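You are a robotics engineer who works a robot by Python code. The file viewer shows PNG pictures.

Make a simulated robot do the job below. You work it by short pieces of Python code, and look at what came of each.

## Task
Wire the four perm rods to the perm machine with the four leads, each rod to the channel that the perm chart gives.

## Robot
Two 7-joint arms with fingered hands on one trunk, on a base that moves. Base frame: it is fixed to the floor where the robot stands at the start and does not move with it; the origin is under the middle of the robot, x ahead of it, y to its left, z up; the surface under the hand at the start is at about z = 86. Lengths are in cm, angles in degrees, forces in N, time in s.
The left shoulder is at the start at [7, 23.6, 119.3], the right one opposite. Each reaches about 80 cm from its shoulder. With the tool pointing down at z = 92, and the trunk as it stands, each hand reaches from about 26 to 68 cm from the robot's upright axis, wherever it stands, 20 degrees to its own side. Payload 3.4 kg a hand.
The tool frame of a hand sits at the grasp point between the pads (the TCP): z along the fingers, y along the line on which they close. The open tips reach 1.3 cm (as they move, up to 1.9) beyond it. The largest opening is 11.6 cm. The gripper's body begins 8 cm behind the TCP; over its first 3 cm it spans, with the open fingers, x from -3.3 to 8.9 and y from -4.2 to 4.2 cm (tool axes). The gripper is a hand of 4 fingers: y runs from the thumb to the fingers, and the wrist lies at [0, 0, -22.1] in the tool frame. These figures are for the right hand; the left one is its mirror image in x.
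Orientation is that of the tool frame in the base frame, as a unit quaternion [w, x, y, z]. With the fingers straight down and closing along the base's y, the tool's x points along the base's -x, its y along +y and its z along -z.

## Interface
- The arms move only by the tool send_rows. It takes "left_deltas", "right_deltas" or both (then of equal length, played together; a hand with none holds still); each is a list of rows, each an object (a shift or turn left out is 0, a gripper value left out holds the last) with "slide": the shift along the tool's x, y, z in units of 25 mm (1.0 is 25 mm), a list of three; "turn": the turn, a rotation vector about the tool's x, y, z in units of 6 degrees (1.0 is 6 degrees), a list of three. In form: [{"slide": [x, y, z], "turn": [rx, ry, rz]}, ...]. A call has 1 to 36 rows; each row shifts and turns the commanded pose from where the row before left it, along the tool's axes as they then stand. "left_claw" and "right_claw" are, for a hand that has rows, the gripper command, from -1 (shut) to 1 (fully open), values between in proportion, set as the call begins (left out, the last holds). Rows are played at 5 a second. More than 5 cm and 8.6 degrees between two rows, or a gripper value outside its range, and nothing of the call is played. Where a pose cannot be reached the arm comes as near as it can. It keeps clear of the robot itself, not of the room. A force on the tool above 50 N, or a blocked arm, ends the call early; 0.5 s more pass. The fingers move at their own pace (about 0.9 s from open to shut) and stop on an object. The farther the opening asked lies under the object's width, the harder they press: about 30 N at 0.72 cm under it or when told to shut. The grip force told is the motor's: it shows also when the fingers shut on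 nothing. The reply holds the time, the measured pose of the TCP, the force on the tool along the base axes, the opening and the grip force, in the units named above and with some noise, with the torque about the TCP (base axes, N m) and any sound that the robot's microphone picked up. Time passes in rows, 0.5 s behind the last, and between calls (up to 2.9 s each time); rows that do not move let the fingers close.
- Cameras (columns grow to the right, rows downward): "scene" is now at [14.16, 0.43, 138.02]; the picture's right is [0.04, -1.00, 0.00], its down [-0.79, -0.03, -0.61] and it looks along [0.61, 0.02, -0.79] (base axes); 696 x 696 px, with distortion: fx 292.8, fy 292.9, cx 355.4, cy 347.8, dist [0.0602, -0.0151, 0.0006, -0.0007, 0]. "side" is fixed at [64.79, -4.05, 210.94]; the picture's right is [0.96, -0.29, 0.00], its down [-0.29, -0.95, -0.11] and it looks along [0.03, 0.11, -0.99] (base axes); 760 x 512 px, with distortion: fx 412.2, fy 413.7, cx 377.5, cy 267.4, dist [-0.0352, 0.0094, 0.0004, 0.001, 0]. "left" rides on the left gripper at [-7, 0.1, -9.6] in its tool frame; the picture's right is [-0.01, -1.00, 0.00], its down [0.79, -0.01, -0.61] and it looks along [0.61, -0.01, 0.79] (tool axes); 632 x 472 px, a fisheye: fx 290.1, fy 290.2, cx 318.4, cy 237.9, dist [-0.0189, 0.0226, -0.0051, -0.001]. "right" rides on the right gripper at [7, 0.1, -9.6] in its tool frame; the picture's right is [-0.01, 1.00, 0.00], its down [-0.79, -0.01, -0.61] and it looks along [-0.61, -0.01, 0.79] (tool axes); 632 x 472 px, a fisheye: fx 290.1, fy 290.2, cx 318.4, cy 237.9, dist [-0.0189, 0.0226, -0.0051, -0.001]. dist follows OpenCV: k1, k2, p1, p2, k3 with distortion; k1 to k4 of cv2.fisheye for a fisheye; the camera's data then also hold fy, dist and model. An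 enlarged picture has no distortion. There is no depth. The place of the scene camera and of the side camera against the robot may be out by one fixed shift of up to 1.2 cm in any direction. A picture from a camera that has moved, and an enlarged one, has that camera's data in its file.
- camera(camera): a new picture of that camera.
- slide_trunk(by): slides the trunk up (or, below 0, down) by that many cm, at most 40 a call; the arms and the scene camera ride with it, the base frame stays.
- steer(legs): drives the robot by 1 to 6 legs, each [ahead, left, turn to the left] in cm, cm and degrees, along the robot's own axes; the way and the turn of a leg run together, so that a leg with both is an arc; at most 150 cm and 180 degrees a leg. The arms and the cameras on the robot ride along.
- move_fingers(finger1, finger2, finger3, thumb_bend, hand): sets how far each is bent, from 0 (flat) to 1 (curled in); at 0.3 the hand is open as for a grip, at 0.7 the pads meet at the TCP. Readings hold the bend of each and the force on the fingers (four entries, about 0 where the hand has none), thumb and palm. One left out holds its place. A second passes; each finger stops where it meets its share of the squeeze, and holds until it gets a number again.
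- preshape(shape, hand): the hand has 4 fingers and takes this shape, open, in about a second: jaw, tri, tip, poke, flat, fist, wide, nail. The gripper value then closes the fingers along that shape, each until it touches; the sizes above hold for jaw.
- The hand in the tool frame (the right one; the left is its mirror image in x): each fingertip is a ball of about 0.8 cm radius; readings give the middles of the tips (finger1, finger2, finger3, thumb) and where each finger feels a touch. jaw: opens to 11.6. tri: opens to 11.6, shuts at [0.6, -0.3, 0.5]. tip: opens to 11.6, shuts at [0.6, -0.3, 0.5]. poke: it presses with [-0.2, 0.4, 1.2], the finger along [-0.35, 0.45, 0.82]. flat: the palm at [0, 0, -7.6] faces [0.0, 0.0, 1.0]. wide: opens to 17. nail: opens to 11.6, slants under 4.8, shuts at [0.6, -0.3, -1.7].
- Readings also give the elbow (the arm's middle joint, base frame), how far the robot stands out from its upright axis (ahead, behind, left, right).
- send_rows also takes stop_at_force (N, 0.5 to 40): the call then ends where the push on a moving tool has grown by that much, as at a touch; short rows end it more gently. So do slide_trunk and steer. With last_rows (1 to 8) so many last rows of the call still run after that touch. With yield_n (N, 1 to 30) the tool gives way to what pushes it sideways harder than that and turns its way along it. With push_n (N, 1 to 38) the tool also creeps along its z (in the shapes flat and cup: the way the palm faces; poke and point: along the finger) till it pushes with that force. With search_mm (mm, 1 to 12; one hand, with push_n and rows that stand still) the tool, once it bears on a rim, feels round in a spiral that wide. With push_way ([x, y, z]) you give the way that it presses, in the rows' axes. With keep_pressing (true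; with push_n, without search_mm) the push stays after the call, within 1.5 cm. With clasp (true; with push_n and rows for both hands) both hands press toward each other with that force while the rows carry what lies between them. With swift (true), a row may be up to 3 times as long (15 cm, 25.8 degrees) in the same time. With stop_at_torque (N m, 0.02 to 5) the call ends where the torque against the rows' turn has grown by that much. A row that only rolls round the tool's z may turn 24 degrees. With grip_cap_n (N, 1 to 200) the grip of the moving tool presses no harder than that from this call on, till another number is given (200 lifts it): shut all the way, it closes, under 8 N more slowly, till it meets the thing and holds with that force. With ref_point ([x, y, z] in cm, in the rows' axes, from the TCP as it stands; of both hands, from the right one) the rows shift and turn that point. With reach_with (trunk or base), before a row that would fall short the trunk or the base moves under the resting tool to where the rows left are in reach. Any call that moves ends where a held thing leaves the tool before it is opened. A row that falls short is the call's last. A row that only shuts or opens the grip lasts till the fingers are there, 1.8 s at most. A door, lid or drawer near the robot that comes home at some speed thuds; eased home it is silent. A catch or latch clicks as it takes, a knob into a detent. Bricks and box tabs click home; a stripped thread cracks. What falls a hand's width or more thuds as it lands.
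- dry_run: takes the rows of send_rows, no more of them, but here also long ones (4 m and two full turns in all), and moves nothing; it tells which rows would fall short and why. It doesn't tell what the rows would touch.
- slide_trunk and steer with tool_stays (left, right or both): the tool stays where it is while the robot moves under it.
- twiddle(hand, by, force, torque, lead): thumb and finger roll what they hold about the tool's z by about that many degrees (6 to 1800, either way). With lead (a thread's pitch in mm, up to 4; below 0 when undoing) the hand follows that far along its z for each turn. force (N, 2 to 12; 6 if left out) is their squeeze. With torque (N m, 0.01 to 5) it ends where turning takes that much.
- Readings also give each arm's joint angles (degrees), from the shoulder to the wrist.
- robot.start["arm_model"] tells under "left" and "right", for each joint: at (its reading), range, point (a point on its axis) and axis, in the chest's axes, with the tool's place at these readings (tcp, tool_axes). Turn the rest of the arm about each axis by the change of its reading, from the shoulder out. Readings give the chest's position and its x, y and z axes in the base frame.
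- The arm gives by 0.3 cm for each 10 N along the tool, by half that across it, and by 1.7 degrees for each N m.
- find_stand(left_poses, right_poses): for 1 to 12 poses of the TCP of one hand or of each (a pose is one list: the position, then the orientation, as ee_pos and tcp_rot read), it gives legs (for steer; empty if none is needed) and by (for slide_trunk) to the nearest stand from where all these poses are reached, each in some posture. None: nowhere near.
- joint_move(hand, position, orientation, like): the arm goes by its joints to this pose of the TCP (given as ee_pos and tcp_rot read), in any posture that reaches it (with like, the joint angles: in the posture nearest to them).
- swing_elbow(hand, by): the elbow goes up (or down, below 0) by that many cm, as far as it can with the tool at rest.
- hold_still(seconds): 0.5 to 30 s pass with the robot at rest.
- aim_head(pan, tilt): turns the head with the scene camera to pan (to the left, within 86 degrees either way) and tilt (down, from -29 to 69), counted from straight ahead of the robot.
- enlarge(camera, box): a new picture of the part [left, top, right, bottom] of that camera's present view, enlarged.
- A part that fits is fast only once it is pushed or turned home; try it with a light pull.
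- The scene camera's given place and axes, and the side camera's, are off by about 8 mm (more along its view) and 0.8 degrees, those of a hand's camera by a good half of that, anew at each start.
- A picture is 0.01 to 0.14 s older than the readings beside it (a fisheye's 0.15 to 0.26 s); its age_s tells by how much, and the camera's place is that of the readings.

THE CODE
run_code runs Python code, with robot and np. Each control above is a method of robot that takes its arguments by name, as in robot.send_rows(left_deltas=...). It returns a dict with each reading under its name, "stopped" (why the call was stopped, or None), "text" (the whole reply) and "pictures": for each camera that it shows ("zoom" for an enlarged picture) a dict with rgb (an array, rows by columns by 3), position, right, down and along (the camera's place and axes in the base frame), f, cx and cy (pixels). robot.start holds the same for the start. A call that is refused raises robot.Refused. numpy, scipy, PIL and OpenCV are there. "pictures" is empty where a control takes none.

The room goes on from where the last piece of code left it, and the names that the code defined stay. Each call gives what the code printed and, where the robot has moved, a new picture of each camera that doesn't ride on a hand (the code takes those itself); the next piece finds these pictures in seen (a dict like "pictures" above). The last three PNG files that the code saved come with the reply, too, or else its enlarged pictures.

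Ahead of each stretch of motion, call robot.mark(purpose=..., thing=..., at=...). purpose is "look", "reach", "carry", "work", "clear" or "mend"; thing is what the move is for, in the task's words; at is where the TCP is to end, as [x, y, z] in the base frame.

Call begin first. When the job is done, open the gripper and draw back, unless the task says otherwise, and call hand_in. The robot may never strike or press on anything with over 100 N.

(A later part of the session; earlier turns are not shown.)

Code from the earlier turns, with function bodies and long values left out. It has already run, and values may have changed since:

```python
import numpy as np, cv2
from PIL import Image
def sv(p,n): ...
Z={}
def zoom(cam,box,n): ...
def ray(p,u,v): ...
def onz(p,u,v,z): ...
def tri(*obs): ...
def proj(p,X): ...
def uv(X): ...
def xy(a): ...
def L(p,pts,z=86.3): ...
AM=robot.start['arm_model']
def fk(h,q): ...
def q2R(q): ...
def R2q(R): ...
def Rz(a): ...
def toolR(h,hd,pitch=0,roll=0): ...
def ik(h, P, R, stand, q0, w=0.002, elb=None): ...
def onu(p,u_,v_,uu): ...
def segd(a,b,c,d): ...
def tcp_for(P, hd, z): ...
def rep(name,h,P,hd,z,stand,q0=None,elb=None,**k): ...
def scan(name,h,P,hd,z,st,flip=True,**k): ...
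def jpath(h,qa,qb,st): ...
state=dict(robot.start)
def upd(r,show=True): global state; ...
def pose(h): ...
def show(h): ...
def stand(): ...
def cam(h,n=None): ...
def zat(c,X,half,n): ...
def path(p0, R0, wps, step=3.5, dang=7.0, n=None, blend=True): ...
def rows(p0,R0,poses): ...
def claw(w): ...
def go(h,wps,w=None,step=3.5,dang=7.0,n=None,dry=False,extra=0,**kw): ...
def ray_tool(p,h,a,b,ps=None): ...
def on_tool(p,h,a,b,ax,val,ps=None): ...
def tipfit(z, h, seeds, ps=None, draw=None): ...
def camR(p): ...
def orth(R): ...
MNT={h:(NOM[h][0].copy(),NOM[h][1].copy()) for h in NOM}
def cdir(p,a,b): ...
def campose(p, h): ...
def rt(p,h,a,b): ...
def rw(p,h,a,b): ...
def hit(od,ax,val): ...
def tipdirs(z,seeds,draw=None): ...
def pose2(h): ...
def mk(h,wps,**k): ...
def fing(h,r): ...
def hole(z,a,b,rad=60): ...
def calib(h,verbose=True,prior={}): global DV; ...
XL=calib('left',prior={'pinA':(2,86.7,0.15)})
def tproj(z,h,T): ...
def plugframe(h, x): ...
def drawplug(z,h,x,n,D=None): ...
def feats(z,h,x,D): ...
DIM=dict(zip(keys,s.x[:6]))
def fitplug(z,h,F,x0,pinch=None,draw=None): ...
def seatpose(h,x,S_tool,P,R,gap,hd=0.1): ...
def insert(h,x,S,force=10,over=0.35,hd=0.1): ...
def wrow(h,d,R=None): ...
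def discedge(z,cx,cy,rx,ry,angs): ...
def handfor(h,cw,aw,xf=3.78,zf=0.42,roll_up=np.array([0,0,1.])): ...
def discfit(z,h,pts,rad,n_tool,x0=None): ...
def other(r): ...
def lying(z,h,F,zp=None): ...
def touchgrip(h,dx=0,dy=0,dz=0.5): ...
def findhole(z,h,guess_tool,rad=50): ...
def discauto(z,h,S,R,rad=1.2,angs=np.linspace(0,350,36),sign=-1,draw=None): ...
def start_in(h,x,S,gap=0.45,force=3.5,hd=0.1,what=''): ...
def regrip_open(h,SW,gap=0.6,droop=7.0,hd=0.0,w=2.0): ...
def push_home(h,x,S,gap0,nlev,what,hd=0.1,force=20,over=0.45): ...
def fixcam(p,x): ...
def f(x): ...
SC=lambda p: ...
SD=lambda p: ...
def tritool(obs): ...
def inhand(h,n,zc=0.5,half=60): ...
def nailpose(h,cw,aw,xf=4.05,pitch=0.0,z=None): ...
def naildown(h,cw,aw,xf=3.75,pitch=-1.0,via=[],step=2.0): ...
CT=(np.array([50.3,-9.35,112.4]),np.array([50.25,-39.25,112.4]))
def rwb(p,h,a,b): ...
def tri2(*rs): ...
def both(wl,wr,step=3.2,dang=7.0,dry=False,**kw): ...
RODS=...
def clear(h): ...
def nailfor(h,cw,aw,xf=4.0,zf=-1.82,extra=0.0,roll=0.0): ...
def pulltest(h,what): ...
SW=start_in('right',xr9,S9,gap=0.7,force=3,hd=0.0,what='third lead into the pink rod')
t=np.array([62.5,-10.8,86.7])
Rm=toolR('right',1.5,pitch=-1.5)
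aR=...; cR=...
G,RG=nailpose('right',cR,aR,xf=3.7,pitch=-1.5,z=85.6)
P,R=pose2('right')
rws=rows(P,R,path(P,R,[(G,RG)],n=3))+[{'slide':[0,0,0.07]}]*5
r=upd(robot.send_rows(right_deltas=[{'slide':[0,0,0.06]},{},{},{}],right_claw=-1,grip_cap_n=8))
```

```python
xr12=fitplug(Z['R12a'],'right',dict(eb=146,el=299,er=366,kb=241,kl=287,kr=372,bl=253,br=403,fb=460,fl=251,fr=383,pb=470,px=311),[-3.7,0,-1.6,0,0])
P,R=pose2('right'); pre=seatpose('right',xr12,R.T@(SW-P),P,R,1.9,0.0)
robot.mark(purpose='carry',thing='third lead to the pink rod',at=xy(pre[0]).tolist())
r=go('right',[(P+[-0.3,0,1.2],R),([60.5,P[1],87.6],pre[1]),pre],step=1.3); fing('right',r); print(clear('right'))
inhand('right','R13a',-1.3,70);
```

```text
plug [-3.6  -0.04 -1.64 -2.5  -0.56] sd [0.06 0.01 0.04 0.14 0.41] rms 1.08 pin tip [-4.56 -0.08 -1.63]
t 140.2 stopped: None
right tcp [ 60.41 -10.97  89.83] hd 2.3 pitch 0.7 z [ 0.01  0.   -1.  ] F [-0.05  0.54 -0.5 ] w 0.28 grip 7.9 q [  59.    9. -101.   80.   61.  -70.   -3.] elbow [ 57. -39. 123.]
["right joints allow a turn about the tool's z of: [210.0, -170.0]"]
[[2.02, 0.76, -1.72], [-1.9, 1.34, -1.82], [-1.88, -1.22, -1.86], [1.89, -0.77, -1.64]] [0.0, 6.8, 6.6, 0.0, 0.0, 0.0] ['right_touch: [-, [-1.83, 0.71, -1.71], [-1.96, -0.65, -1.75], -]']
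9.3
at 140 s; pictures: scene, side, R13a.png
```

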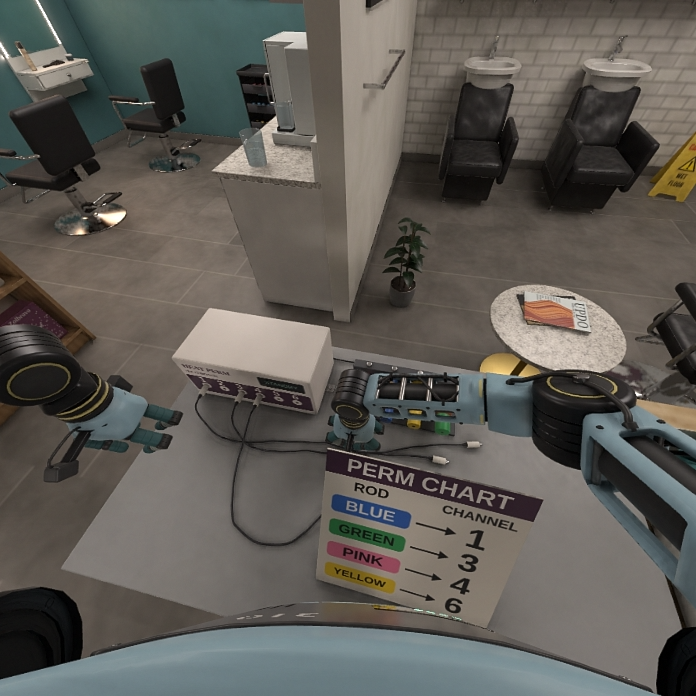

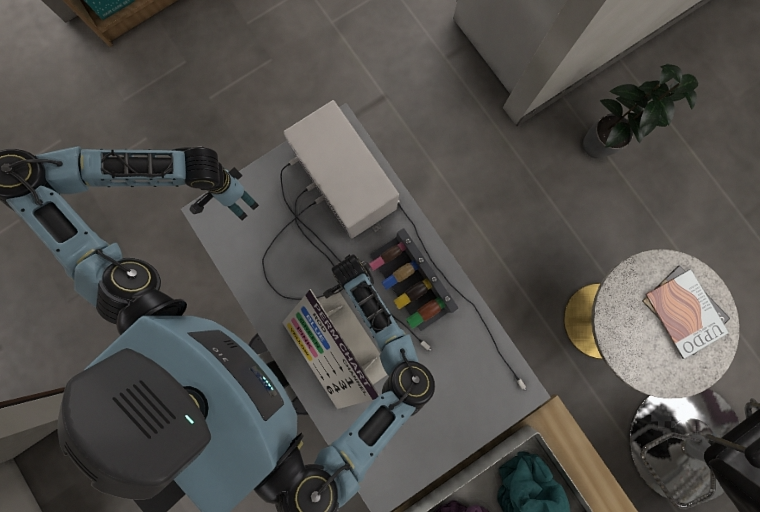

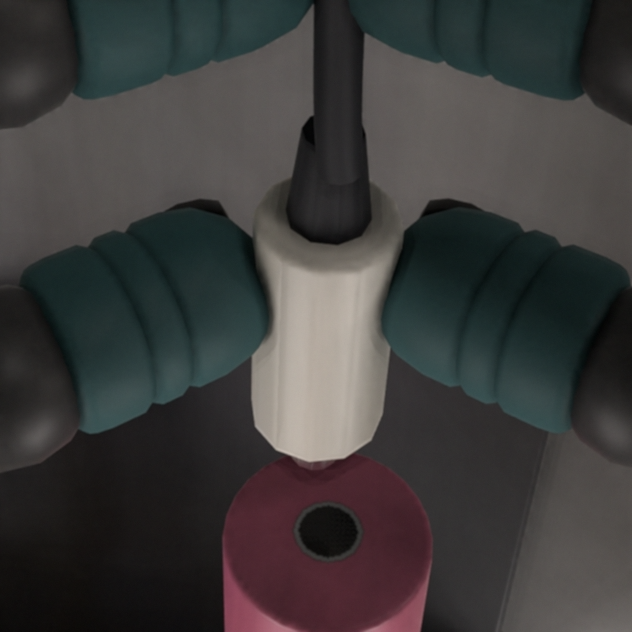

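```python
xr13=fitplug(Z['R13a'],'right',dict(el=300,er=366,kb=244,kl=287,kr=372,bl=253,br=403,fb=462,fl=252,fr=384,pb=472,px=313),[-3.7,0,-1.6,0,0])
P,R=pose2('right'); hp=hole(Z['R13a'],328,531,45)[:2]
pts=[(223,538),(432,538),(255,474),(400,474),(250,602),(405,602),(290,626),(366,626)]
print(discfit(Z['R13a'],'right',pts,1.17,R.T@np.array([1.,0,0]),x0=np.array([-5.5,0,-1.6])))
o,d=rw(Z['R13a'],'right',*hp); print(R.T@(hit((o,d),2,91.47)-P),R.T@(hit((o,d),0,66.02)-P))
```

```text
plug [-3.65 -0.03 -1.62 -2.32 -0.7 ] sd [0.06 0.01 0.05 0.14 0.42] rms 0.83 pin tip [-4.61 -0.07 -1.61]
(array([-5.48,  0.08, -1.92]), np.float64(0.021))
[-5.88  0.09 -1.62] [-5.57  0.08 -1.83]
at 140 s; pictures: none, as the robot has not moved
```

```python
def refine(h,Xw,n,half=22,rad=30):
    P,R=pose2(h); p=cam(h); c=MNT[h][1].T@(R.T@(np.array(Xw)-P)-MNT[h][0])
    K=np.array([[p['f'],0,p['cx']],[0,p['fy'],p['cy']],[0,0,1.]])
    a,b=cv2.fisheye.projectPoints(c.reshape(1,1,3),np.zeros(3),np.zeros(3),K,np.array(p['dist'],float))[0][0,0]
    z=zoom(h,[int(max(0,a-half)),int(max(0,b-half)),int(min(632,a+half)),int(min(472,b+half))],n); z['ps']=(P,R); return z,tproj(z,h,R.T@(np.array(Xw)-P))[0]
ims=[]
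for n,X in dict(g=[66.06,-30.2,91.47],y=[66.04,-23.7,91.47],c6=[65.88,4.6,91.47],c5=[65.88,9.4,91.47]).items():
    z,px=refine('right',X,'Rz'+n); print(n,px); ims.append(cv2.resize(z['rgb'],(316,316)))
Image.fromarray(np.hstack(ims)).save('a.png')
import os
for n in ['g','y','c6','c5']: os.remove('Rz'+n+'.png')
```

```text
g [360.08 295.63]
y [351.26 304.13]
c6 [287.84 297.94]
c5 [271.89 296.97]
at 140 s; pictures: a.png
```

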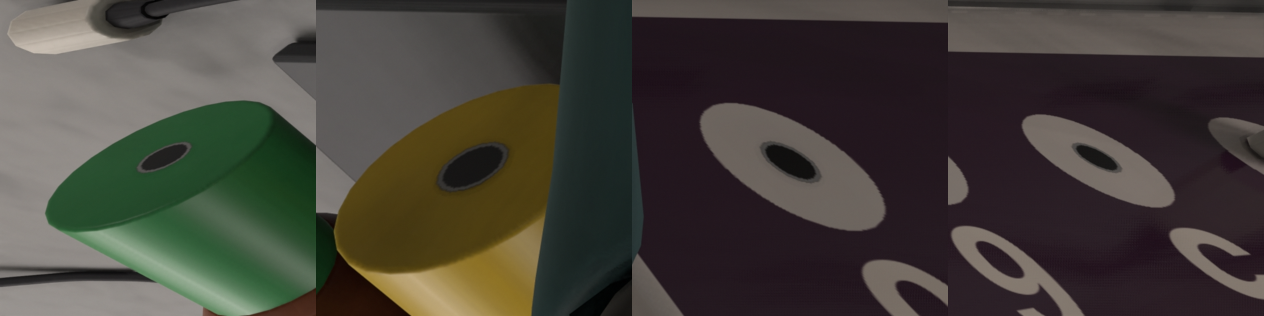

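```python
obs=dict(pink=(Z['R13a'],hp),yellow=(Z['Rzy'],(314,332)),green=(Z['Rzg'],(328,314)),c6=(Z['Rzc6'],(317,323)),c5=(Z['Rzc5'],(298,316)))
for zz_ in (91.4,91.5,91.6,91.7):
    o={n:hit(rw(z,'right',*px),2,zz_) for n,(z,px) in obs.items()}
    print(zz_,o['pink'],'g-p',(o['pink']-o['green'])[1].round(2),'c5-c6',(o['c5']-o['c6'])[1].round(2),'c5-g',(o['c5']-o['green'])[1].round(2),'c6-p',(o['c6']-o['pink'])[1].round(2))
```

```text
91.4 [ 66.44 -10.78  91.4 ] g-p 20.24 c5-c6 5.0 c5-g 41.29 c6-p 16.05
91.5 [ 66.29 -10.78  91.5 ] g-p 19.99 c5-c6 4.94 c5-g 40.79 c6-p 15.85
91.6 [ 66.13 -10.79  91.6 ] g-p 19.75 c5-c6 4.88 c5-g 40.28 c6-p 15.66
91.7 [ 65.98 -10.8   91.7 ] g-p 19.5 c5-c6 4.82 c5-g 39.78 c6-p 15.46
at 140 s; pictures: none, as the robot has not moved
```

```python
SW=start_in('right',xr13,[-5.52,0.08,-1.87],gap=0.75,force=2.5,hd=0.0,what='third lead into the pink rod')
inhand('right','R14a',-1.3,70);
```

```text
t 141.9 stopped: None
right tcp [ 61.52 -10.8   90.07] hd 2.3 pitch 0.6 z [ 0.01  0.   -1.  ] F [-1.07  0.95  0.6 ] w 0.28 grip 7.7 q [  60.    8. -100.   78.   62.  -70.   -5.] elbow [ 57. -39. 124.]
[[2.02, 0.76, -1.72], [-1.9, 1.34, -1.82], [-1.88, -1.22, -1.86], [1.89, -0.77, -1.64]] [0.1, 6.6, 6.6, 0.0, 0.0, 0.0] ['right_touch: [-, [-1.79, 0.67, -1.66], [-1.87, -0.72, -1.69], -]']
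[]
aim [ 61.59 -10.92  90.05] now [ 61.54 -10.9   90.02]
at 142 s; pictures: scene, side, R14a.png
```

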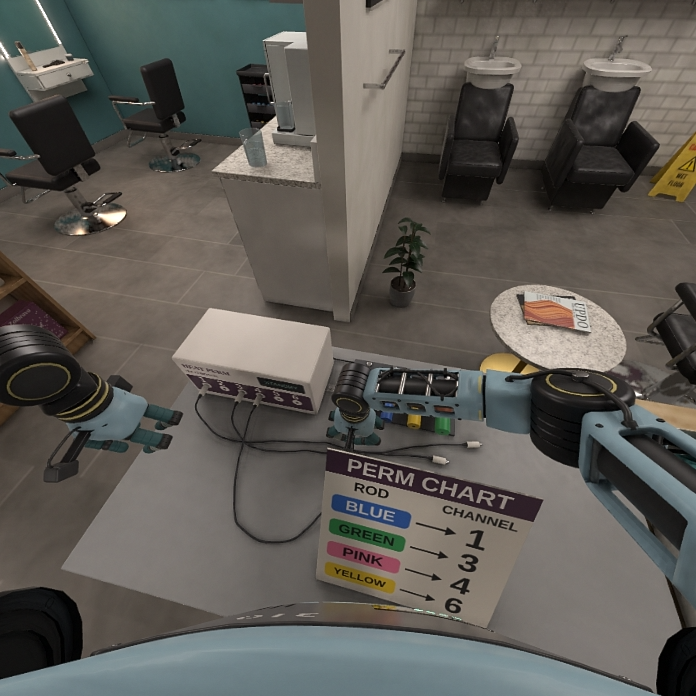

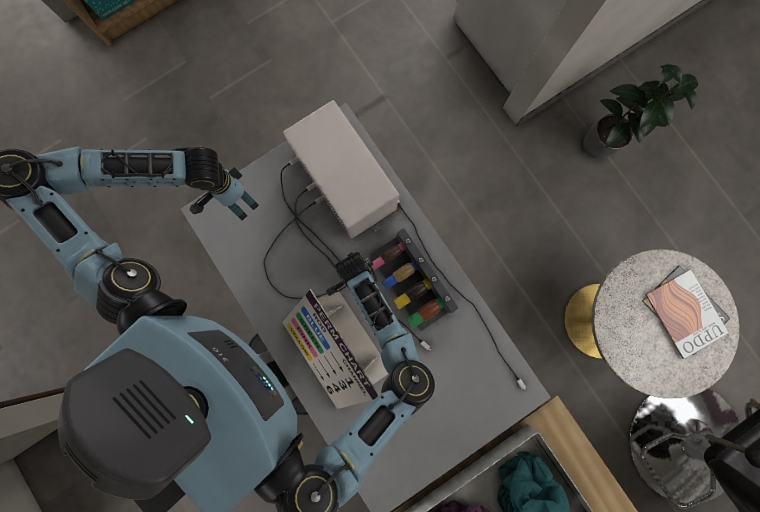

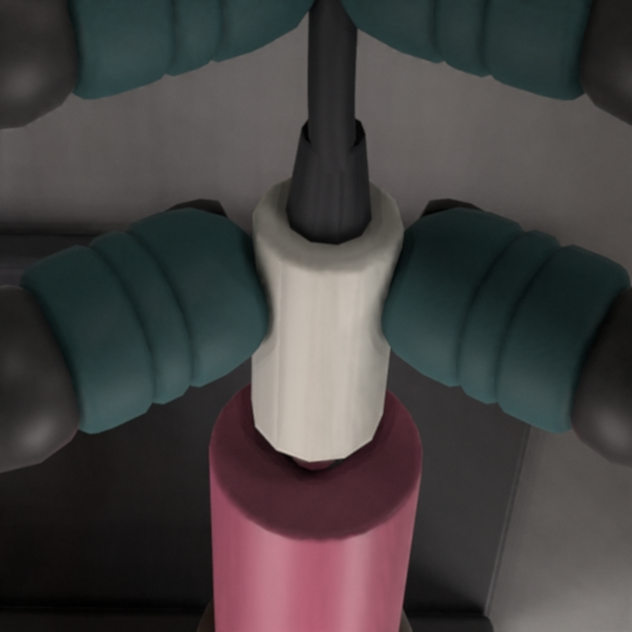

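```python
z=Z['R14a']; P,R=z['ps']
pts=[(209,452),(422,452),(315,540),(240,512),(392,511),(275,532),(355,532),(228,408),(403,406)]
Sx,er=discfit(z,'right',pts,1.17,R.T@np.array([1.,0,0]),x0=np.array([-4.5,0,-1.6])); print(Sx,er,tproj(z,'right',Sx))
im=z['rgb'][400:560,230:400].astype(float); im=np.clip((im/255)**0.55*300,0,255).astype(np.uint8); Image.fromarray(im).resize((850,800),Image.BICUBIC).save('a.png')
```

```text
[-4.66 -0.05 -1.35] 0.031 [[315.9  446.53]]
at 142 s; pictures: a.png
```

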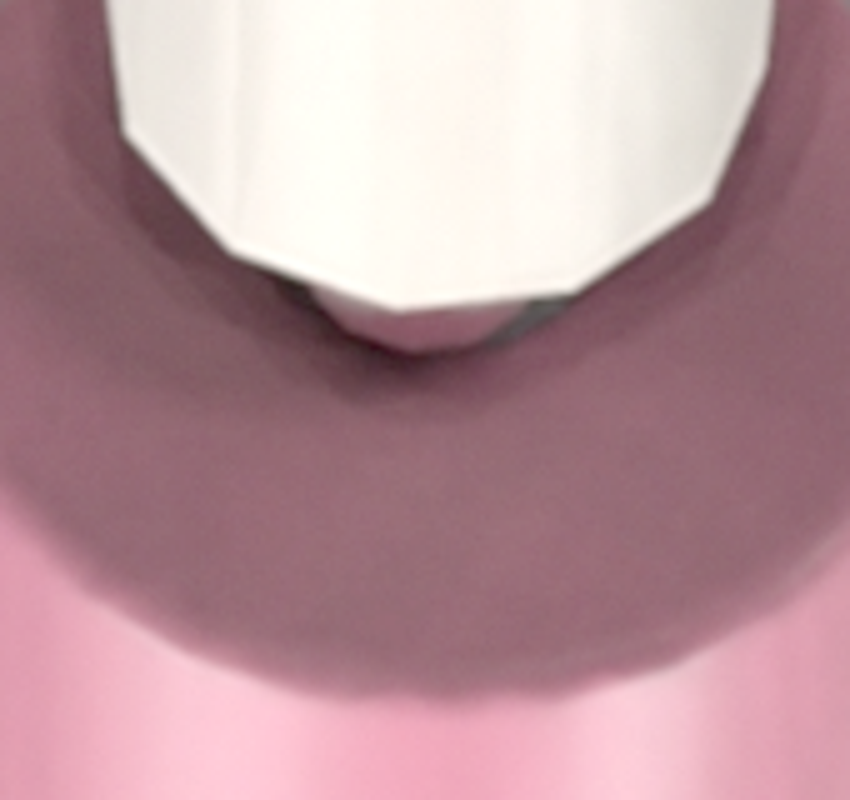

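```python
def darkblob(z,px,rad=70):
    g=cv2.GaussianBlur(z['rgb'].astype(np.float32).max(2),(0,0),2); a,b=int(px[0]),int(px[1]); y0,x0=max(0,b-rad),max(0,a-rad); w=g[y0:b+rad,x0:a+rad]
    k=np.unravel_index(np.argmin(w),w.shape); lo=w.min(); m=(w<lo+0.45*(np.percentile(w,70)-lo)).astype(np.uint8); n,lab=cv2.connectedComponents(m); ys,xs=np.nonzero(lab==lab[k])
    return xs.mean()+x0,ys.mean()+y0
def socketsview(h,D,tag):
    out={}; ims=[]
    for n,X in D.items():
        z,px=refine(h,X,'tmp'); z=dict(z); c=darkblob(z,px); out[n]=(z,c); im=z['rgb'].copy(); cv2.circle(im,(int(c[0]),int(c[1])),3,(255,0,0),-1); ims.append(cv2.resize(im,(316,316)))
    os.remove('tmp.png'); Image.fromarray(np.hstack(ims)).save(tag); return out
obs=socketsview('right',dict(green=[66.06,-30.2,91.47],yellow=[66.04,-23.7,91.47],c6=[65.88,4.6,91.47],c5=[65.88,9.4,91.47]),'a.png')
P,R=pose2('right'); print(P)
for zz_ in (91.4,91.5,91.6,91.7):
    o={n:hit(rw(z,'right',*px),2,zz_) for n,(z,px) in obs.items()}
    print(zz_,R.T@((o['yellow']*0.543+o['c6']*0.457)-P),'g-y',(o['yellow']-o['green'])[1].round(2),'c5-c6',(o['c5']-o['c6'])[1].round(2),'c5-g',(o['c5']-o['green'])[1].round(2))
z=inhand('right','R14b',-1.3,70)
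def rodwidth(z,y0,y1,xl,xr):
    im=z['rgb'].astype(np.float32); s=cv2.GaussianBlur(im[...,0]-im[...,1],(0,0),1)[y0:y1].mean(0); g=np.gradient(s)
    def pk(x,sg): i=x-8+np.argmax(sg*g[x-8:x+9]); w=np.maximum(sg*g[i-3:i+4],0); return (w*np.arange(i-3,i+4)).sum()/w.sum()
    a,b=pk(xl,1),pk(xr,-1); return a,b,(b-a)/z['f']
print(rodwidth(Z['R9a'],520,530,211,379),rodwidth(Z['R13a'],538,548,223,432),rodwidth(Z['R14a'],455,465,209,422),rodwidth(z,455,465,209,422),rodwidth(Z['R10a'],440,450,214,428))
```

```text
[ 61.54 -10.9   90.02]
91.4 [-4.58  0.03 -1.35] g-y 6.46 c5-c6 4.85 c5-g 39.89
91.5 [-4.45  0.03 -1.45] g-y 6.39 c5-c6 4.79 c5-g 39.42
91.6 [-4.32  0.03 -1.55] g-y 6.31 c5-c6 4.73 c5-g 38.95
91.7 [-4.18  0.03 -1.65] g-y 6.23 c5-c6 4.67 c5-g 38.48
(np.float64(209.79103893999476), np.float64(379.2228218250047), np.float64(0.16277431346431925)) (np.float64(221.80136055193373), np.float64(432.1138232005271), np.float64(0.1736540852519143)) (np.float64(208.45409833222905), np.float64(421.8283786612942), np.float64(0.17618221478743717)) (np.float64(208.5193558709713), np.float64(421.82430234884436), np.float64(0.1761249661282083)) (np.float64(212.76536599417832), np.float64(428.3340270394262), np.float64(0.17799410539612573))
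at 142 s; pictures: a.png, R14b.png
```

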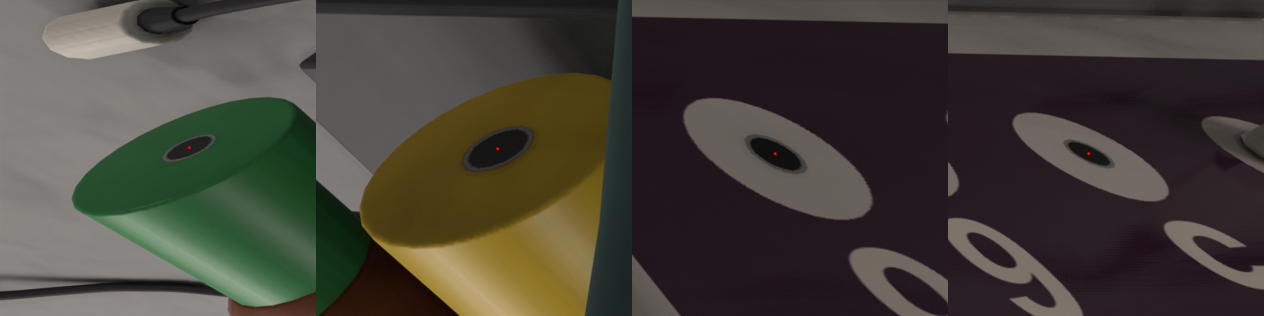

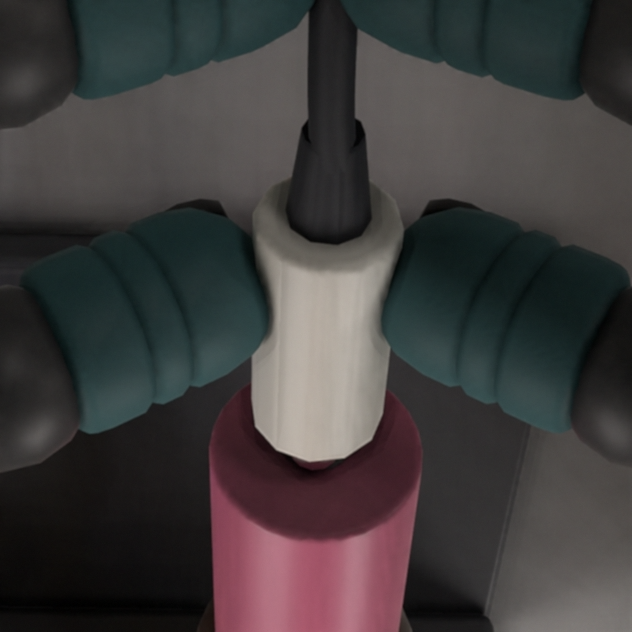

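```python
r=upd(robot.send_rows(right_deltas=[wrow('right',[-0.12,0.01,-0.1]),wrow('right',[0,0.01,-0.11]),wrow('right',[0.18,0,0]),wrow('right',[0.18,0,0])],stop_at_force=2.5)); show('right'); fing('right',r)
inhand('right','R15a',-1.3,70);
```

```text
t 143.5 stopped: stopped in row 4 (right hand): the force on the tool changed by as much as was asked; the commanded pose now lies on the row's line, as far along as the tool got
right tcp [ 61.69 -10.78  89.81] hd 2.3 pitch 0.7 z [ 0.01  0.   -1.  ] F [-1.07  0.95  0.5 ] w 0.28 grip 8.6 q [  60.    8. -100.   77.   62.  -70.   -6.] elbow [ 57. -39. 123.]
[[2.02, 0.76, -1.72], [-1.9, 1.34, -1.82], [-1.88, -1.22, -1.86], [1.89, -0.77, -1.64]] [0.0, 6.8, 7.1, 0.1, 0.0, 0.0] ['right_touch: [-, [-1.83, 0.69, -1.69], [-1.92, -0.7, -1.8], -]']
at 144 s; pictures: scene, side, R15a.png
```

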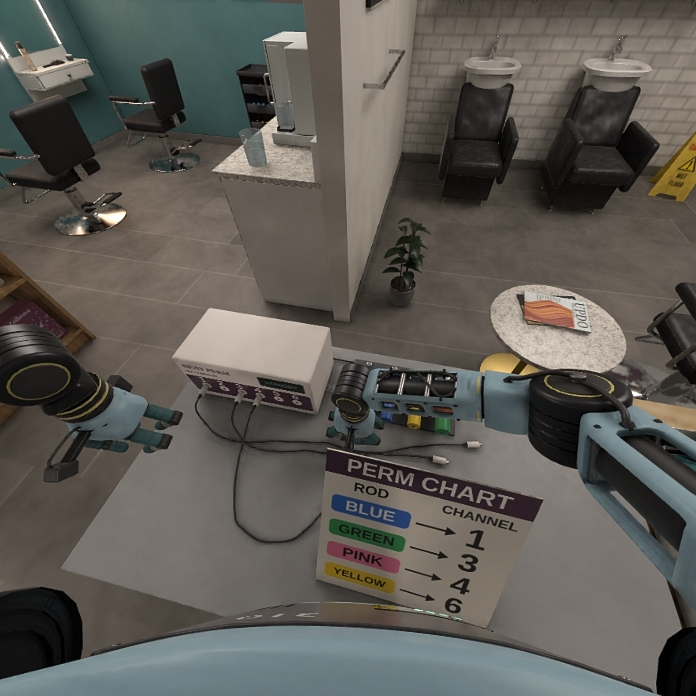

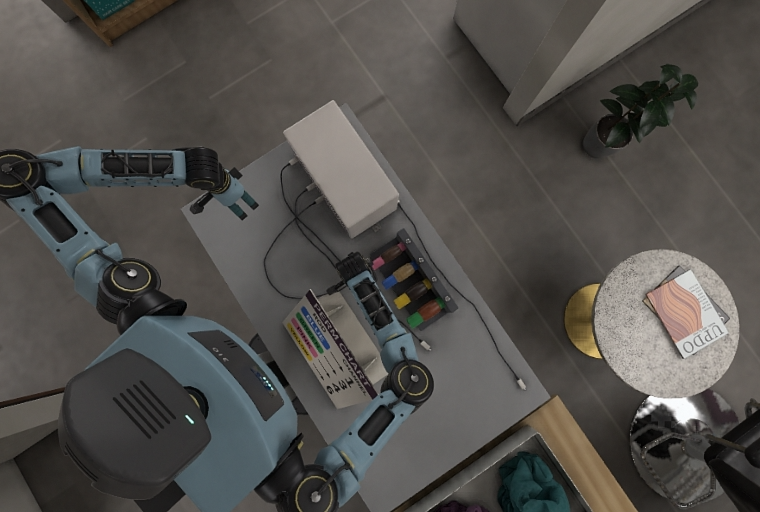

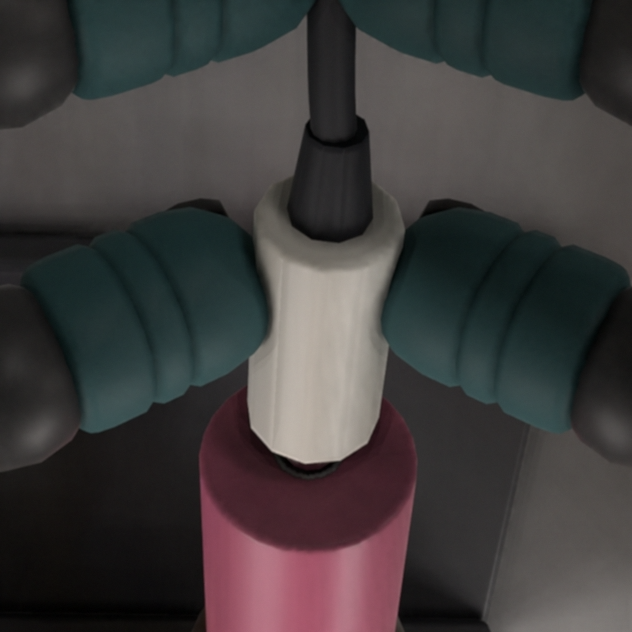

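```python
robot.mark(purpose='work',thing='push the third lead home in the pink rod',at=xy(pose('right')[0]+[0.75,0,0]).tolist())
r=upd(robot.send_rows(right_deltas=[wrow('right',[0,-0.05,0]),{}]+[wrow('right',[0.27,0,0])]*5,right_claw=-1,grip_cap_n=200,stop_at_force=22)); show('right'); fing('right',r); other(r)
inhand('right','R16a',-1.3,70);
```

```text
t 145.6 stopped: None
right tcp [ 62.4 -10.8  89.9] hd 2.3 pitch 0.8 z [ 0.01  0.   -1.  ] F [-12.18  -1.19  -1.4 ] w 0.18 grip 29.6 q [  60.    8. -100.   74.   62.  -70.   -8.] elbow [ 57. -39. 124.]
[[1.88, 0.54, -1.95], [-1.91, 1.11, -1.82], [-1.91, -1.09, -1.8], [1.94, -0.49, -1.9]] [0.0, 23.9, 25.6, 0.0, 0.1, 0.1] ['right_touch: [-, [-1.8, 0.76, -1.74], [-1.91, -0.69, -1.79], -]']
['heard: snap']
at 146 s; pictures: scene, side, R16a.png
```

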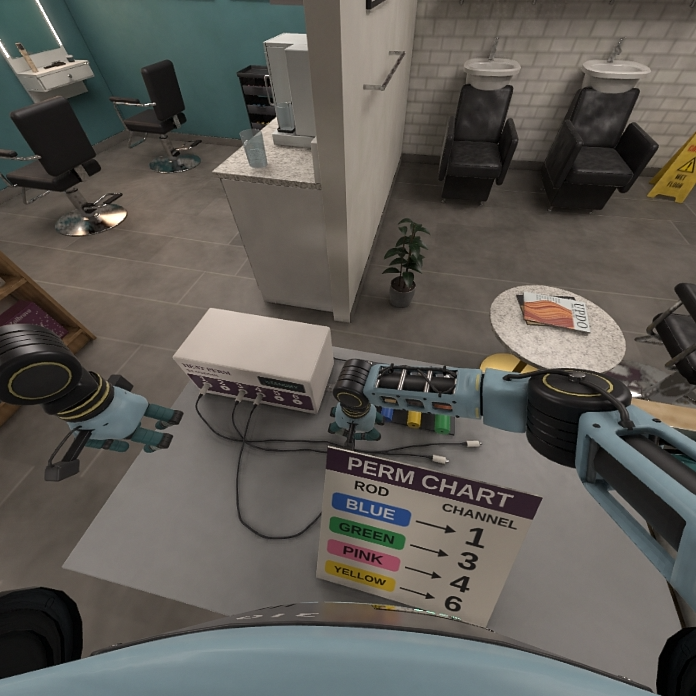

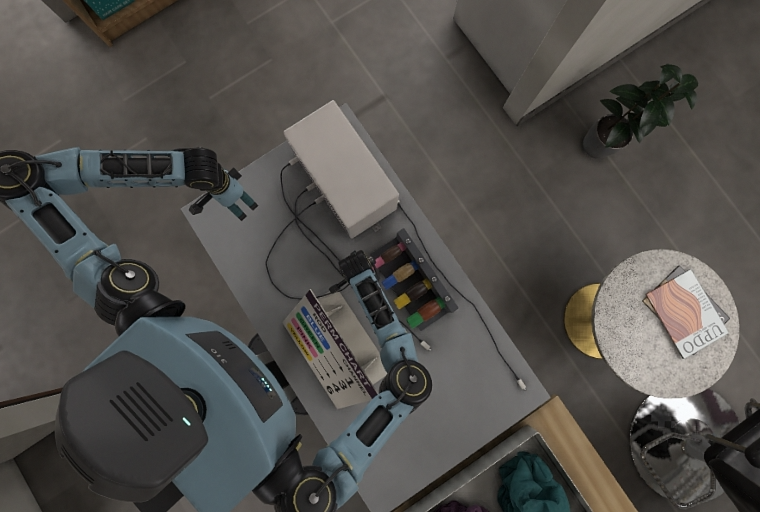

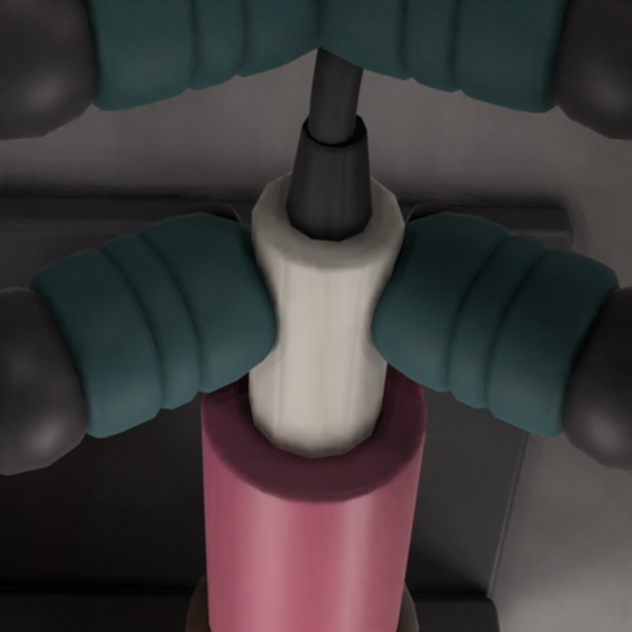

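```python
show('right'); show('left'); print(stand(), DIM, RODS, XL)
```

```text
right tcp [ 62.4 -10.8  89.9] hd 2.3 pitch 0.8 z [ 0.01  0.   -1.  ] F [-12.18  -1.19  -1.4 ] w 0.18 grip 29.6 q [  60.    8. -100.   74.   62.  -70.   -8.] elbow [ 57. -39. 124.]
left tcp [ 46.72  20.92 108.04] hd 10.3 pitch 0.2 z [ 0. -0. -1.] F [-0.98 -0.12  0.7 ] w 2.62 grip 0.1 q [ 45. 100. -64. 134.  82. -71. -53.] elbow [ 20.  31. 140.]
(np.float64(22.452777687925476), np.float64(-19.695140875266567), 10.100000000000001, np.float64(138.01)) {'r': np.float64(0.6935882426445427), 'L': np.float64(2.7744011885514923), 'pin': np.float64(0.9627206052483863), 'rel': np.float64(0.9791750826957326), 'r1': np.float64(0.38235802607039937), 'r2': np.float64(0.27680864323593013), 'rp': 0.2} {'pink': array([ 65.83, -10.48,  91.5 ]), 'blue': array([ 65.89, -16.99,  91.5 ]), 'yellow': array([ 65.93, -23.47,  91.5 ]), 'green': array([ 65.96, -29.96,  91.5 ])} {'c1': array([65.68, 28.79, 91.5 ]), 'c2': array([65.69, 23.99, 91.5 ]), 'c3': array([65.7 , 19.19, 91.5 ]), 'c4': array([65.71, 14.39, 91.5 ]), 'c5': array([65.72,  9.59, 91.51]), 'c6': array([65.73,  4.79, 91.51]), 'pinA': array([61.45, 32.44, 86.76])}
at 146 s; pictures: none, as the robot has not moved
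```

```python
pulltest('right','lead plug in the pink rod')
z=inhand('right','pk1',zc=-1.3,half=70)
```

```text
t 146.3 stopped: None
right tcp [ 62.39 -10.87  89.86] hd 2.3 pitch 0.8 z [ 0.01  0.   -1.  ] F [ 0.18 -0.79 -0.5 ] w 0.18 grip 29.3 q [  60.    8. -100.   75.   62.  -70.   -7.] elbow [ 57. -39. 124.]
[]
at 146 s; pictures: scene, side, pk1.png
```

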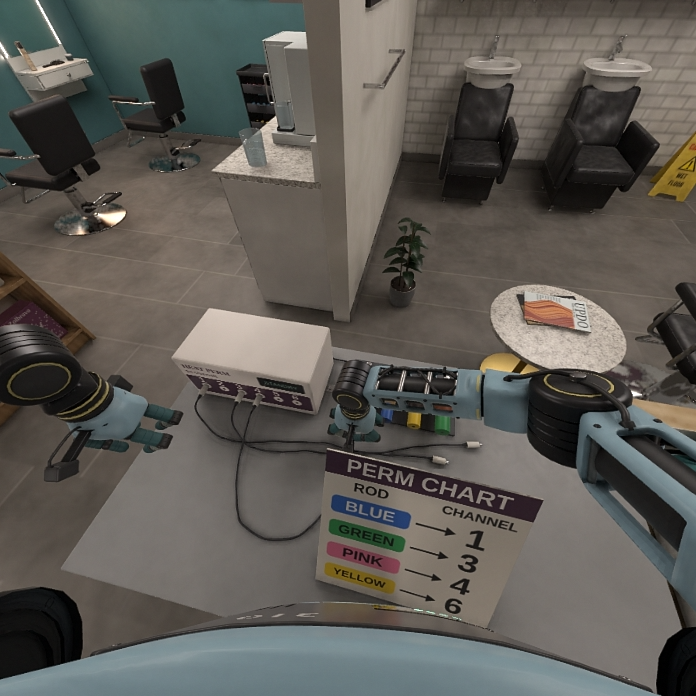

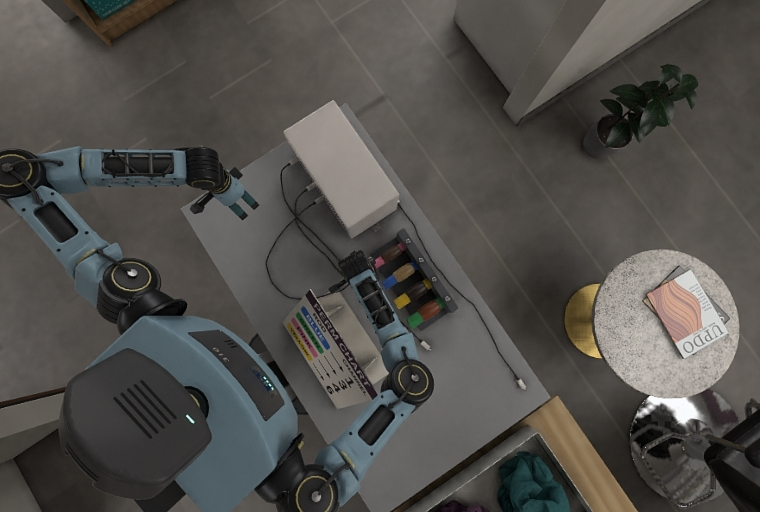

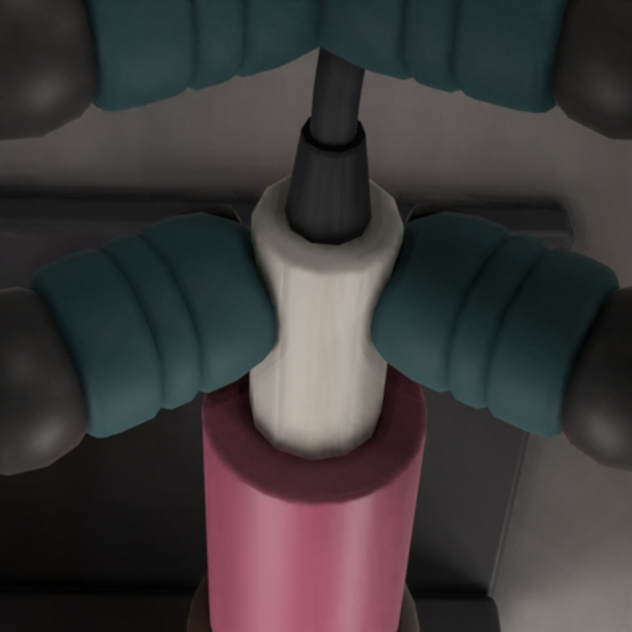

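```python
pulltest('right','lead plug in the pink rod')
q0=np.array(state['right_joint angles'])
def chk(P,hd,z,st,q0=q0,els=(120,124,128,132),**k):
    out=[]
    for el in els:
        q1,e,pts=ik('right',tcp_for(P,hd,z),toolR('right',hd,**k),st,q0,elb=el)
        c=min(segd(pts[3],pts[5],*CT),segd(pts[1],pts[3],*CT))
        out.append(f'{pts[3][2]:.0f}:{c:4.1f}{np.round(q1).astype(int).tolist()}'+('X' if e>0.3 else ''))
    print('  ',' '.join(out))
print(AM['right']['range'])
for st in [stand(),(23,-26,10,138),(23,-32,10,138),(20,-32,20,138),(22,-32,20,138),(24,-30,15,138)]:
    print(np.round(st,1))
    chk((58.2,-30.1),-90,85.2,st,els=(120,126))
    chk((64.3,-17.2),0,89.9,st,els=(120,126))
    chk((64.3,-30.1),0,89.9,st,els=(120,126))
```

```text
t 147.0 stopped: None
right tcp [ 62.36 -10.87  89.87] hd 2.3 pitch 0.6 z [ 0.01  0.   -1.  ] F [ 6.77 -1.13 -1.2 ] w 0.18 grip 30.5 q [  60.    8. -100.   76.   62.  -70.   -7.] elbow [ 57. -39. 124.]
[]
[[-66.0, 170.0], [-23.0, 147.0], [-147.0, 147.0], [2.0, 144.0], [-164.0, 164.0], [-115.0, 115.0], [-172.0, 172.0]]
[ 23.  -19.8  10.1 138.1]
   120: 4.5[37, 40, -85, 100, 43, -69, 77] 126: 7.4[62, 36, -116, 100, 54, -56, 91]
   120: 8.3[47, 21, -84, 87, 50, -78, -12] 126:11.6[65, 19, -107, 87, 65, -65, -3]
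   120: 7.4[32, 43, -69, 103, 46, -78, -23] 126:10.3[57, 45, -99, 103, 57, -66, -13]
[ 23 -26  10 138]
   120: 5.9[45, 29, -94, 93, 47, -69, 84] 126: 7.9[65, 23, -120, 93, 60, -55, 96]
   120: 8.4[49, 8, -85, 74, 51, -78, -11] 126:11.5[66, 6, -109, 74, 71, -65, -3]
   120: 8.8[41, 33, -79, 97, 48, -78, -16] 126:11.2[62, 33, -105, 97, 61, -65, -6]
[ 23 -32  10 138]
   120: 6.4[49, 17, -98, 83, 51, -69, 87] 126: 8.0[67, 10, -121, 83, 67, -55, 97]
   120: 7.4[47, -6, -80, 57, 47, -78, -16] 126:10.9[65, -8, -110, 57, 76, -64, -8]
   120: 9.6[46, 22, -84, 88, 50, -78, -12] 126:11.6[65, 20, -107, 88, 65, -65, -3]
[ 20 -32  20 138]
   120: 6.6[45, 29, -90, 88, 49, -69, 88] 126: 8.2[65, 24, -117, 88, 63, -55, 98]
   120: 8.3[48, 7, -78, 66, 50, -78, -12] 126:11.4[66, 7, -106, 66, 74, -64, -4]
   120: 9.6[41, 34, -75, 93, 49, -78, -12] 126:11.6[62, 34, -102, 93, 63, -65, -3]
[ 22 -32  20 138]
   120: 7.4[45, 29, -92, 91, 48, -69, 91] 126: 8.6[65, 24, -119, 91, 61, -55, 103]
   120: 9.6[48, 9, -81, 70, 50, -78, -7] 126:11.9[66, 7, -107, 70, 72, -64, 1]
   120:10.3[40, 35, -77, 97, 48, -78, -8] 126:12.0[62, 34, -104, 97, 61, -65, 2]
[ 24 -30  15 138]
   120: 7.4[46, 27, -96, 93, 47, -69, 91] 126: 8.7[66, 21, -121, 93, 60, -55, 103]
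   120: 9.8[49, 7, -85, 73, 51, -78, -7] 126:12.0[66, 5, -109, 73, 71, -64, 1]
   120:10.2[42, 33, -81, 98, 48, -78, -8] 126:12.0[63, 32, -106, 98, 60, -65, 2]
at 147 s; pictures: scene, side
```

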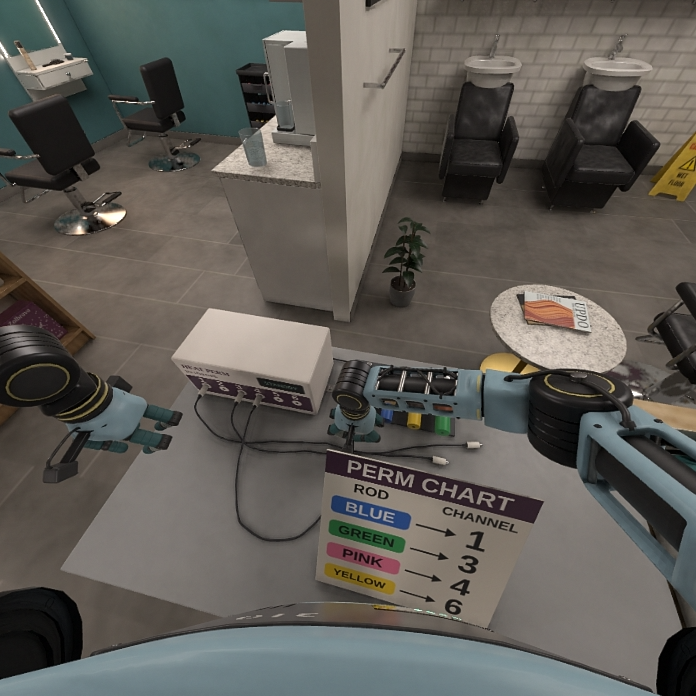

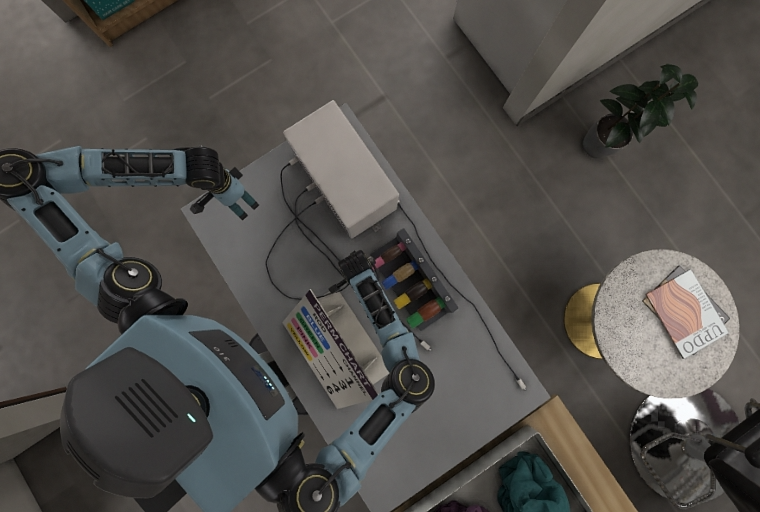

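```python
h='right'
P,R=pose2(h)
robot.mark(purpose='clear',thing='lead plug in the pink rod',at=xy([P[0]+0.1,P[1],94.5]).tolist())
ps=path(P+[0.25,0,0],R,[(np.array([P[0]+0.1,P[1],94.5]),R)],n=4)
r=upd(robot.send_rows(right_deltas=[wrow(h,[0.25,0,0]),{}]+rows(P+[0.25,0,0],R,ps),right_claw=claw(2.8))); show(h); fing(h,r); other(r); print(clear(h))
z=zat('right',[64,-10.8,91.5],70,'pk2')
```

```text
t 148.9 stopped: None
right tcp [ 62.21 -10.69  94.5 ] hd 2.3 pitch 0.7 z [ 0.01  0.   -1.  ] F [0.4  0.29 0.  ] w 2.82 grip 0.0 q [ 63.  11. -97.  84.  64. -76.  -4.] elbow [ 58. -40. 126.]
[[1.91, 2.17, -1.64], [-1.89, 2.28, -1.67], [-1.94, -2.34, -1.75], [1.88, -2.17, -1.73]] [0.0, 0.1, 0.1, 0.1, 0.0, 0.1] []
[]
12.4
at 149 s; pictures: scene, side, pk2.png
```

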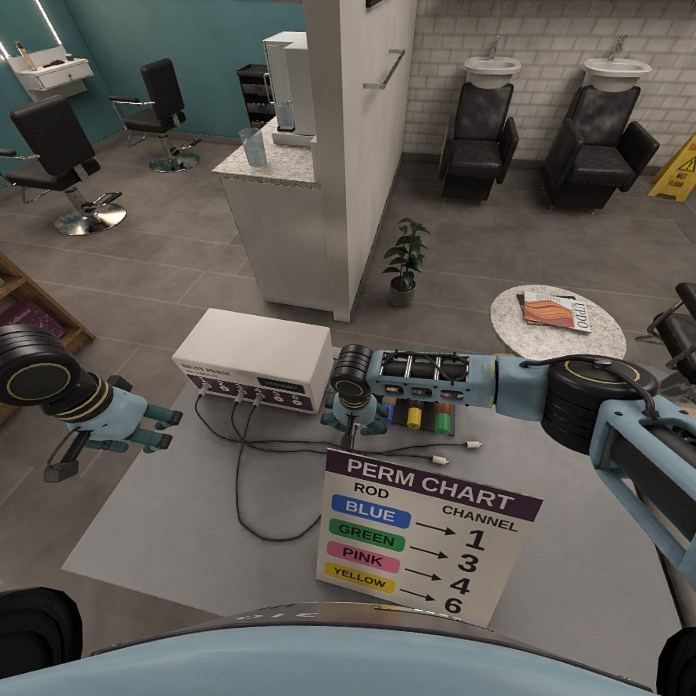

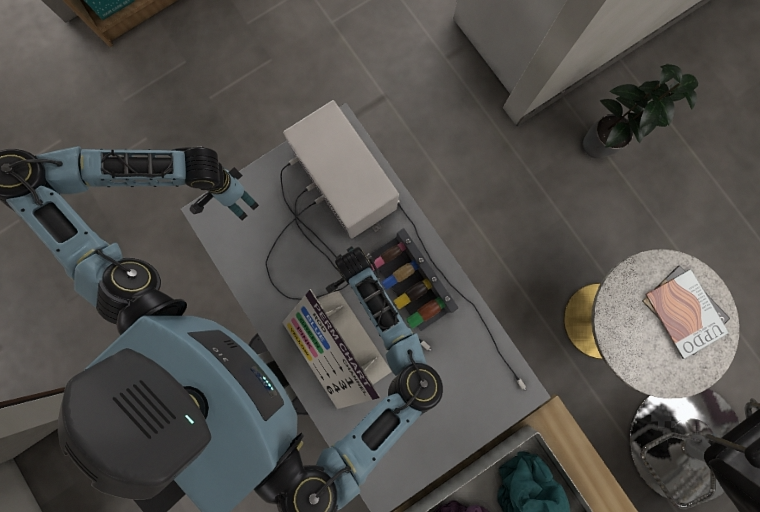

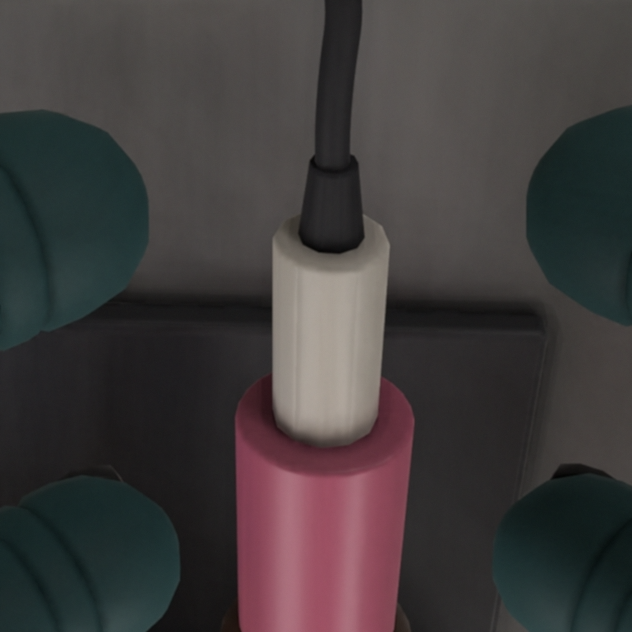

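```python
def leg_to(u,v,hd):
    st=stand(); d=np.array([u-st[0],v-st[1]]); t=hd-st[2]; m=np.radians(st[2]+t/2)
    k=1 if abs(t)<1e-3 else np.radians(t)/2/np.sin(np.radians(t)/2)
    return [float(k*(d[0]*np.cos(m)+d[1]*np.sin(m))),float(k*(-d[0]*np.sin(m)+d[1]*np.cos(m))),float(t)]
robot.mark(purpose='reach',thing='lead A free plug (for the blue rod)',at=xy([59.35,-28.2,87.5]).tolist())
L=leg_to(24,-31,15); print(L)
r=upd(robot.steer(legs=[L])); show('right'); show('left'); other(r); print(stand(),clear('right'))
go('right',[(np.array([60.2,-27.5,94.5]),toolR('right',-90))],dry=True)
```

```text
[-1.453524351469909, -11.132954638621863, 4.899999999999999]
t 151.0 stopped: None
right tcp [ 62.3  -18.59  94.51] hd 7.5 pitch 0.5 z [ 0.01 -0.   -1.  ] F [-0.03 -0.1   0.2 ] w 2.82 grip 0.0 q [ 63.  10. -97.  83.  64. -76.  -5.] elbow [ 61. -48. 125.]
left tcp [ 44.26  11.76 108.01] hd 15.3 pitch 0.2 z [ 0. -0. -1.] F [ 0.06  0.19 -0.4 ] w 2.62 grip 0.1 q [ 45. 100. -64. 134.  82. -71. -52.] elbow [ 16.  19. 140.]
[]
(np.float64(23.87726327273844), np.float64(-30.974473338611197), 15.399999999999999, np.float64(137.9)) 12.4
16 every row is in reach
right fingertips at the last pose, as now bent (base frame): [[67.1, -6.3, 96.2], [68.3, -9.9, 96.2], [63.9, -11.2, 96.2], [62.9, -7.6, 96.3]]
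at 151 s; pictures: scene, side
```

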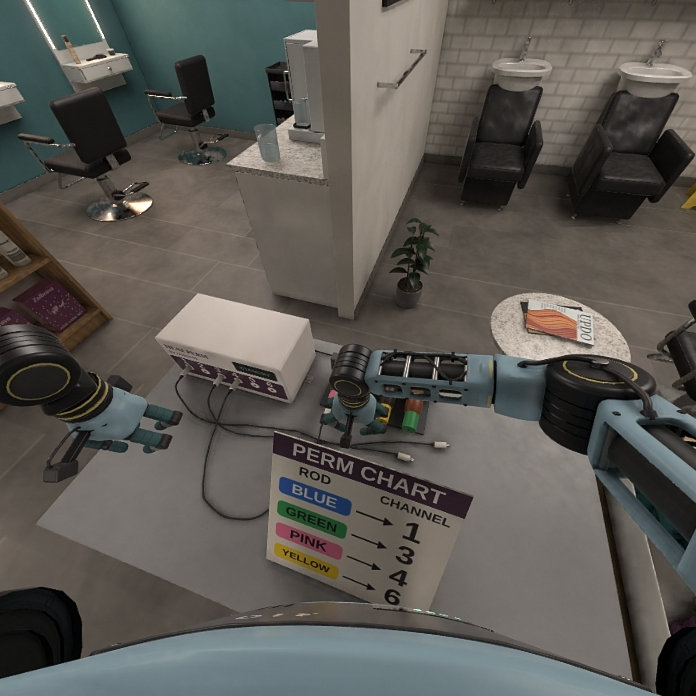

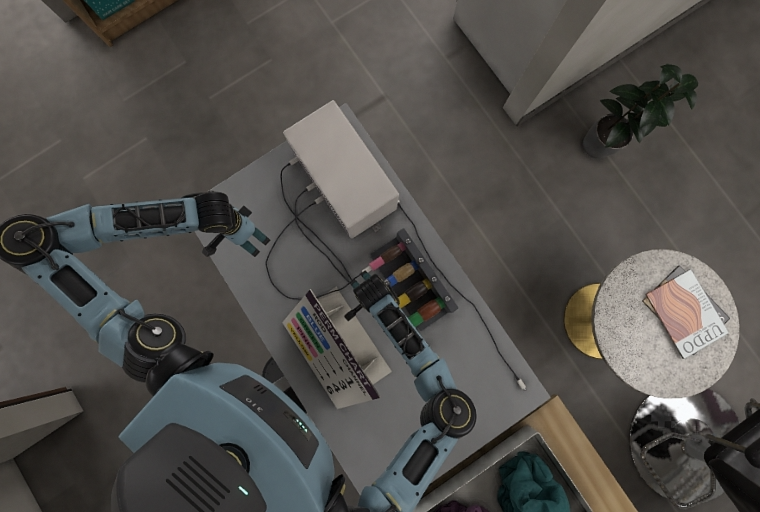

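```python
h='right'
p=cam(h,'a0')
r=upd(robot.preshape(shape='jaw',hand=h))
r=go(h,[(np.array([60.6,-24.5,94.8]),toolR(h,-50)),(np.array([59.5,-28.0,92.0]),toolR(h,-90))],w=6.6,dang=8,extra=1)
fing(h,r); print(clear(h))
p=cam(h,'a1')
z=zat(h,[61.4,-30.5,86.7],60,'a2')
```

```text
t 151.9 stopped: None
t 155.4 stopped: None
right tcp [ 59.45 -27.96  92.07] hd -89.9 pitch 0.1 z [-0. -0. -1.] F [-0.8  -0.91 -0.3 ] w 6.56 grip 0.2 q [ 47.  29. -87. 102.  49. -81.  90.] elbow [ 57. -58. 121.]
["right joints allow a turn about the tool's z of: [130.0, -280.0]"]
[[1.96, 4.2, 0.45], [-1.9, 4.04, 0.43], [-1.83, -4.08, 0.48], [1.89, -4.03, 0.55]] [0.0, 0.0, 0.0, 0.0, 0.1, 0.0] []
9.2
at 155 s; pictures: scene, side, a0.png, a1.png, a2.png
```

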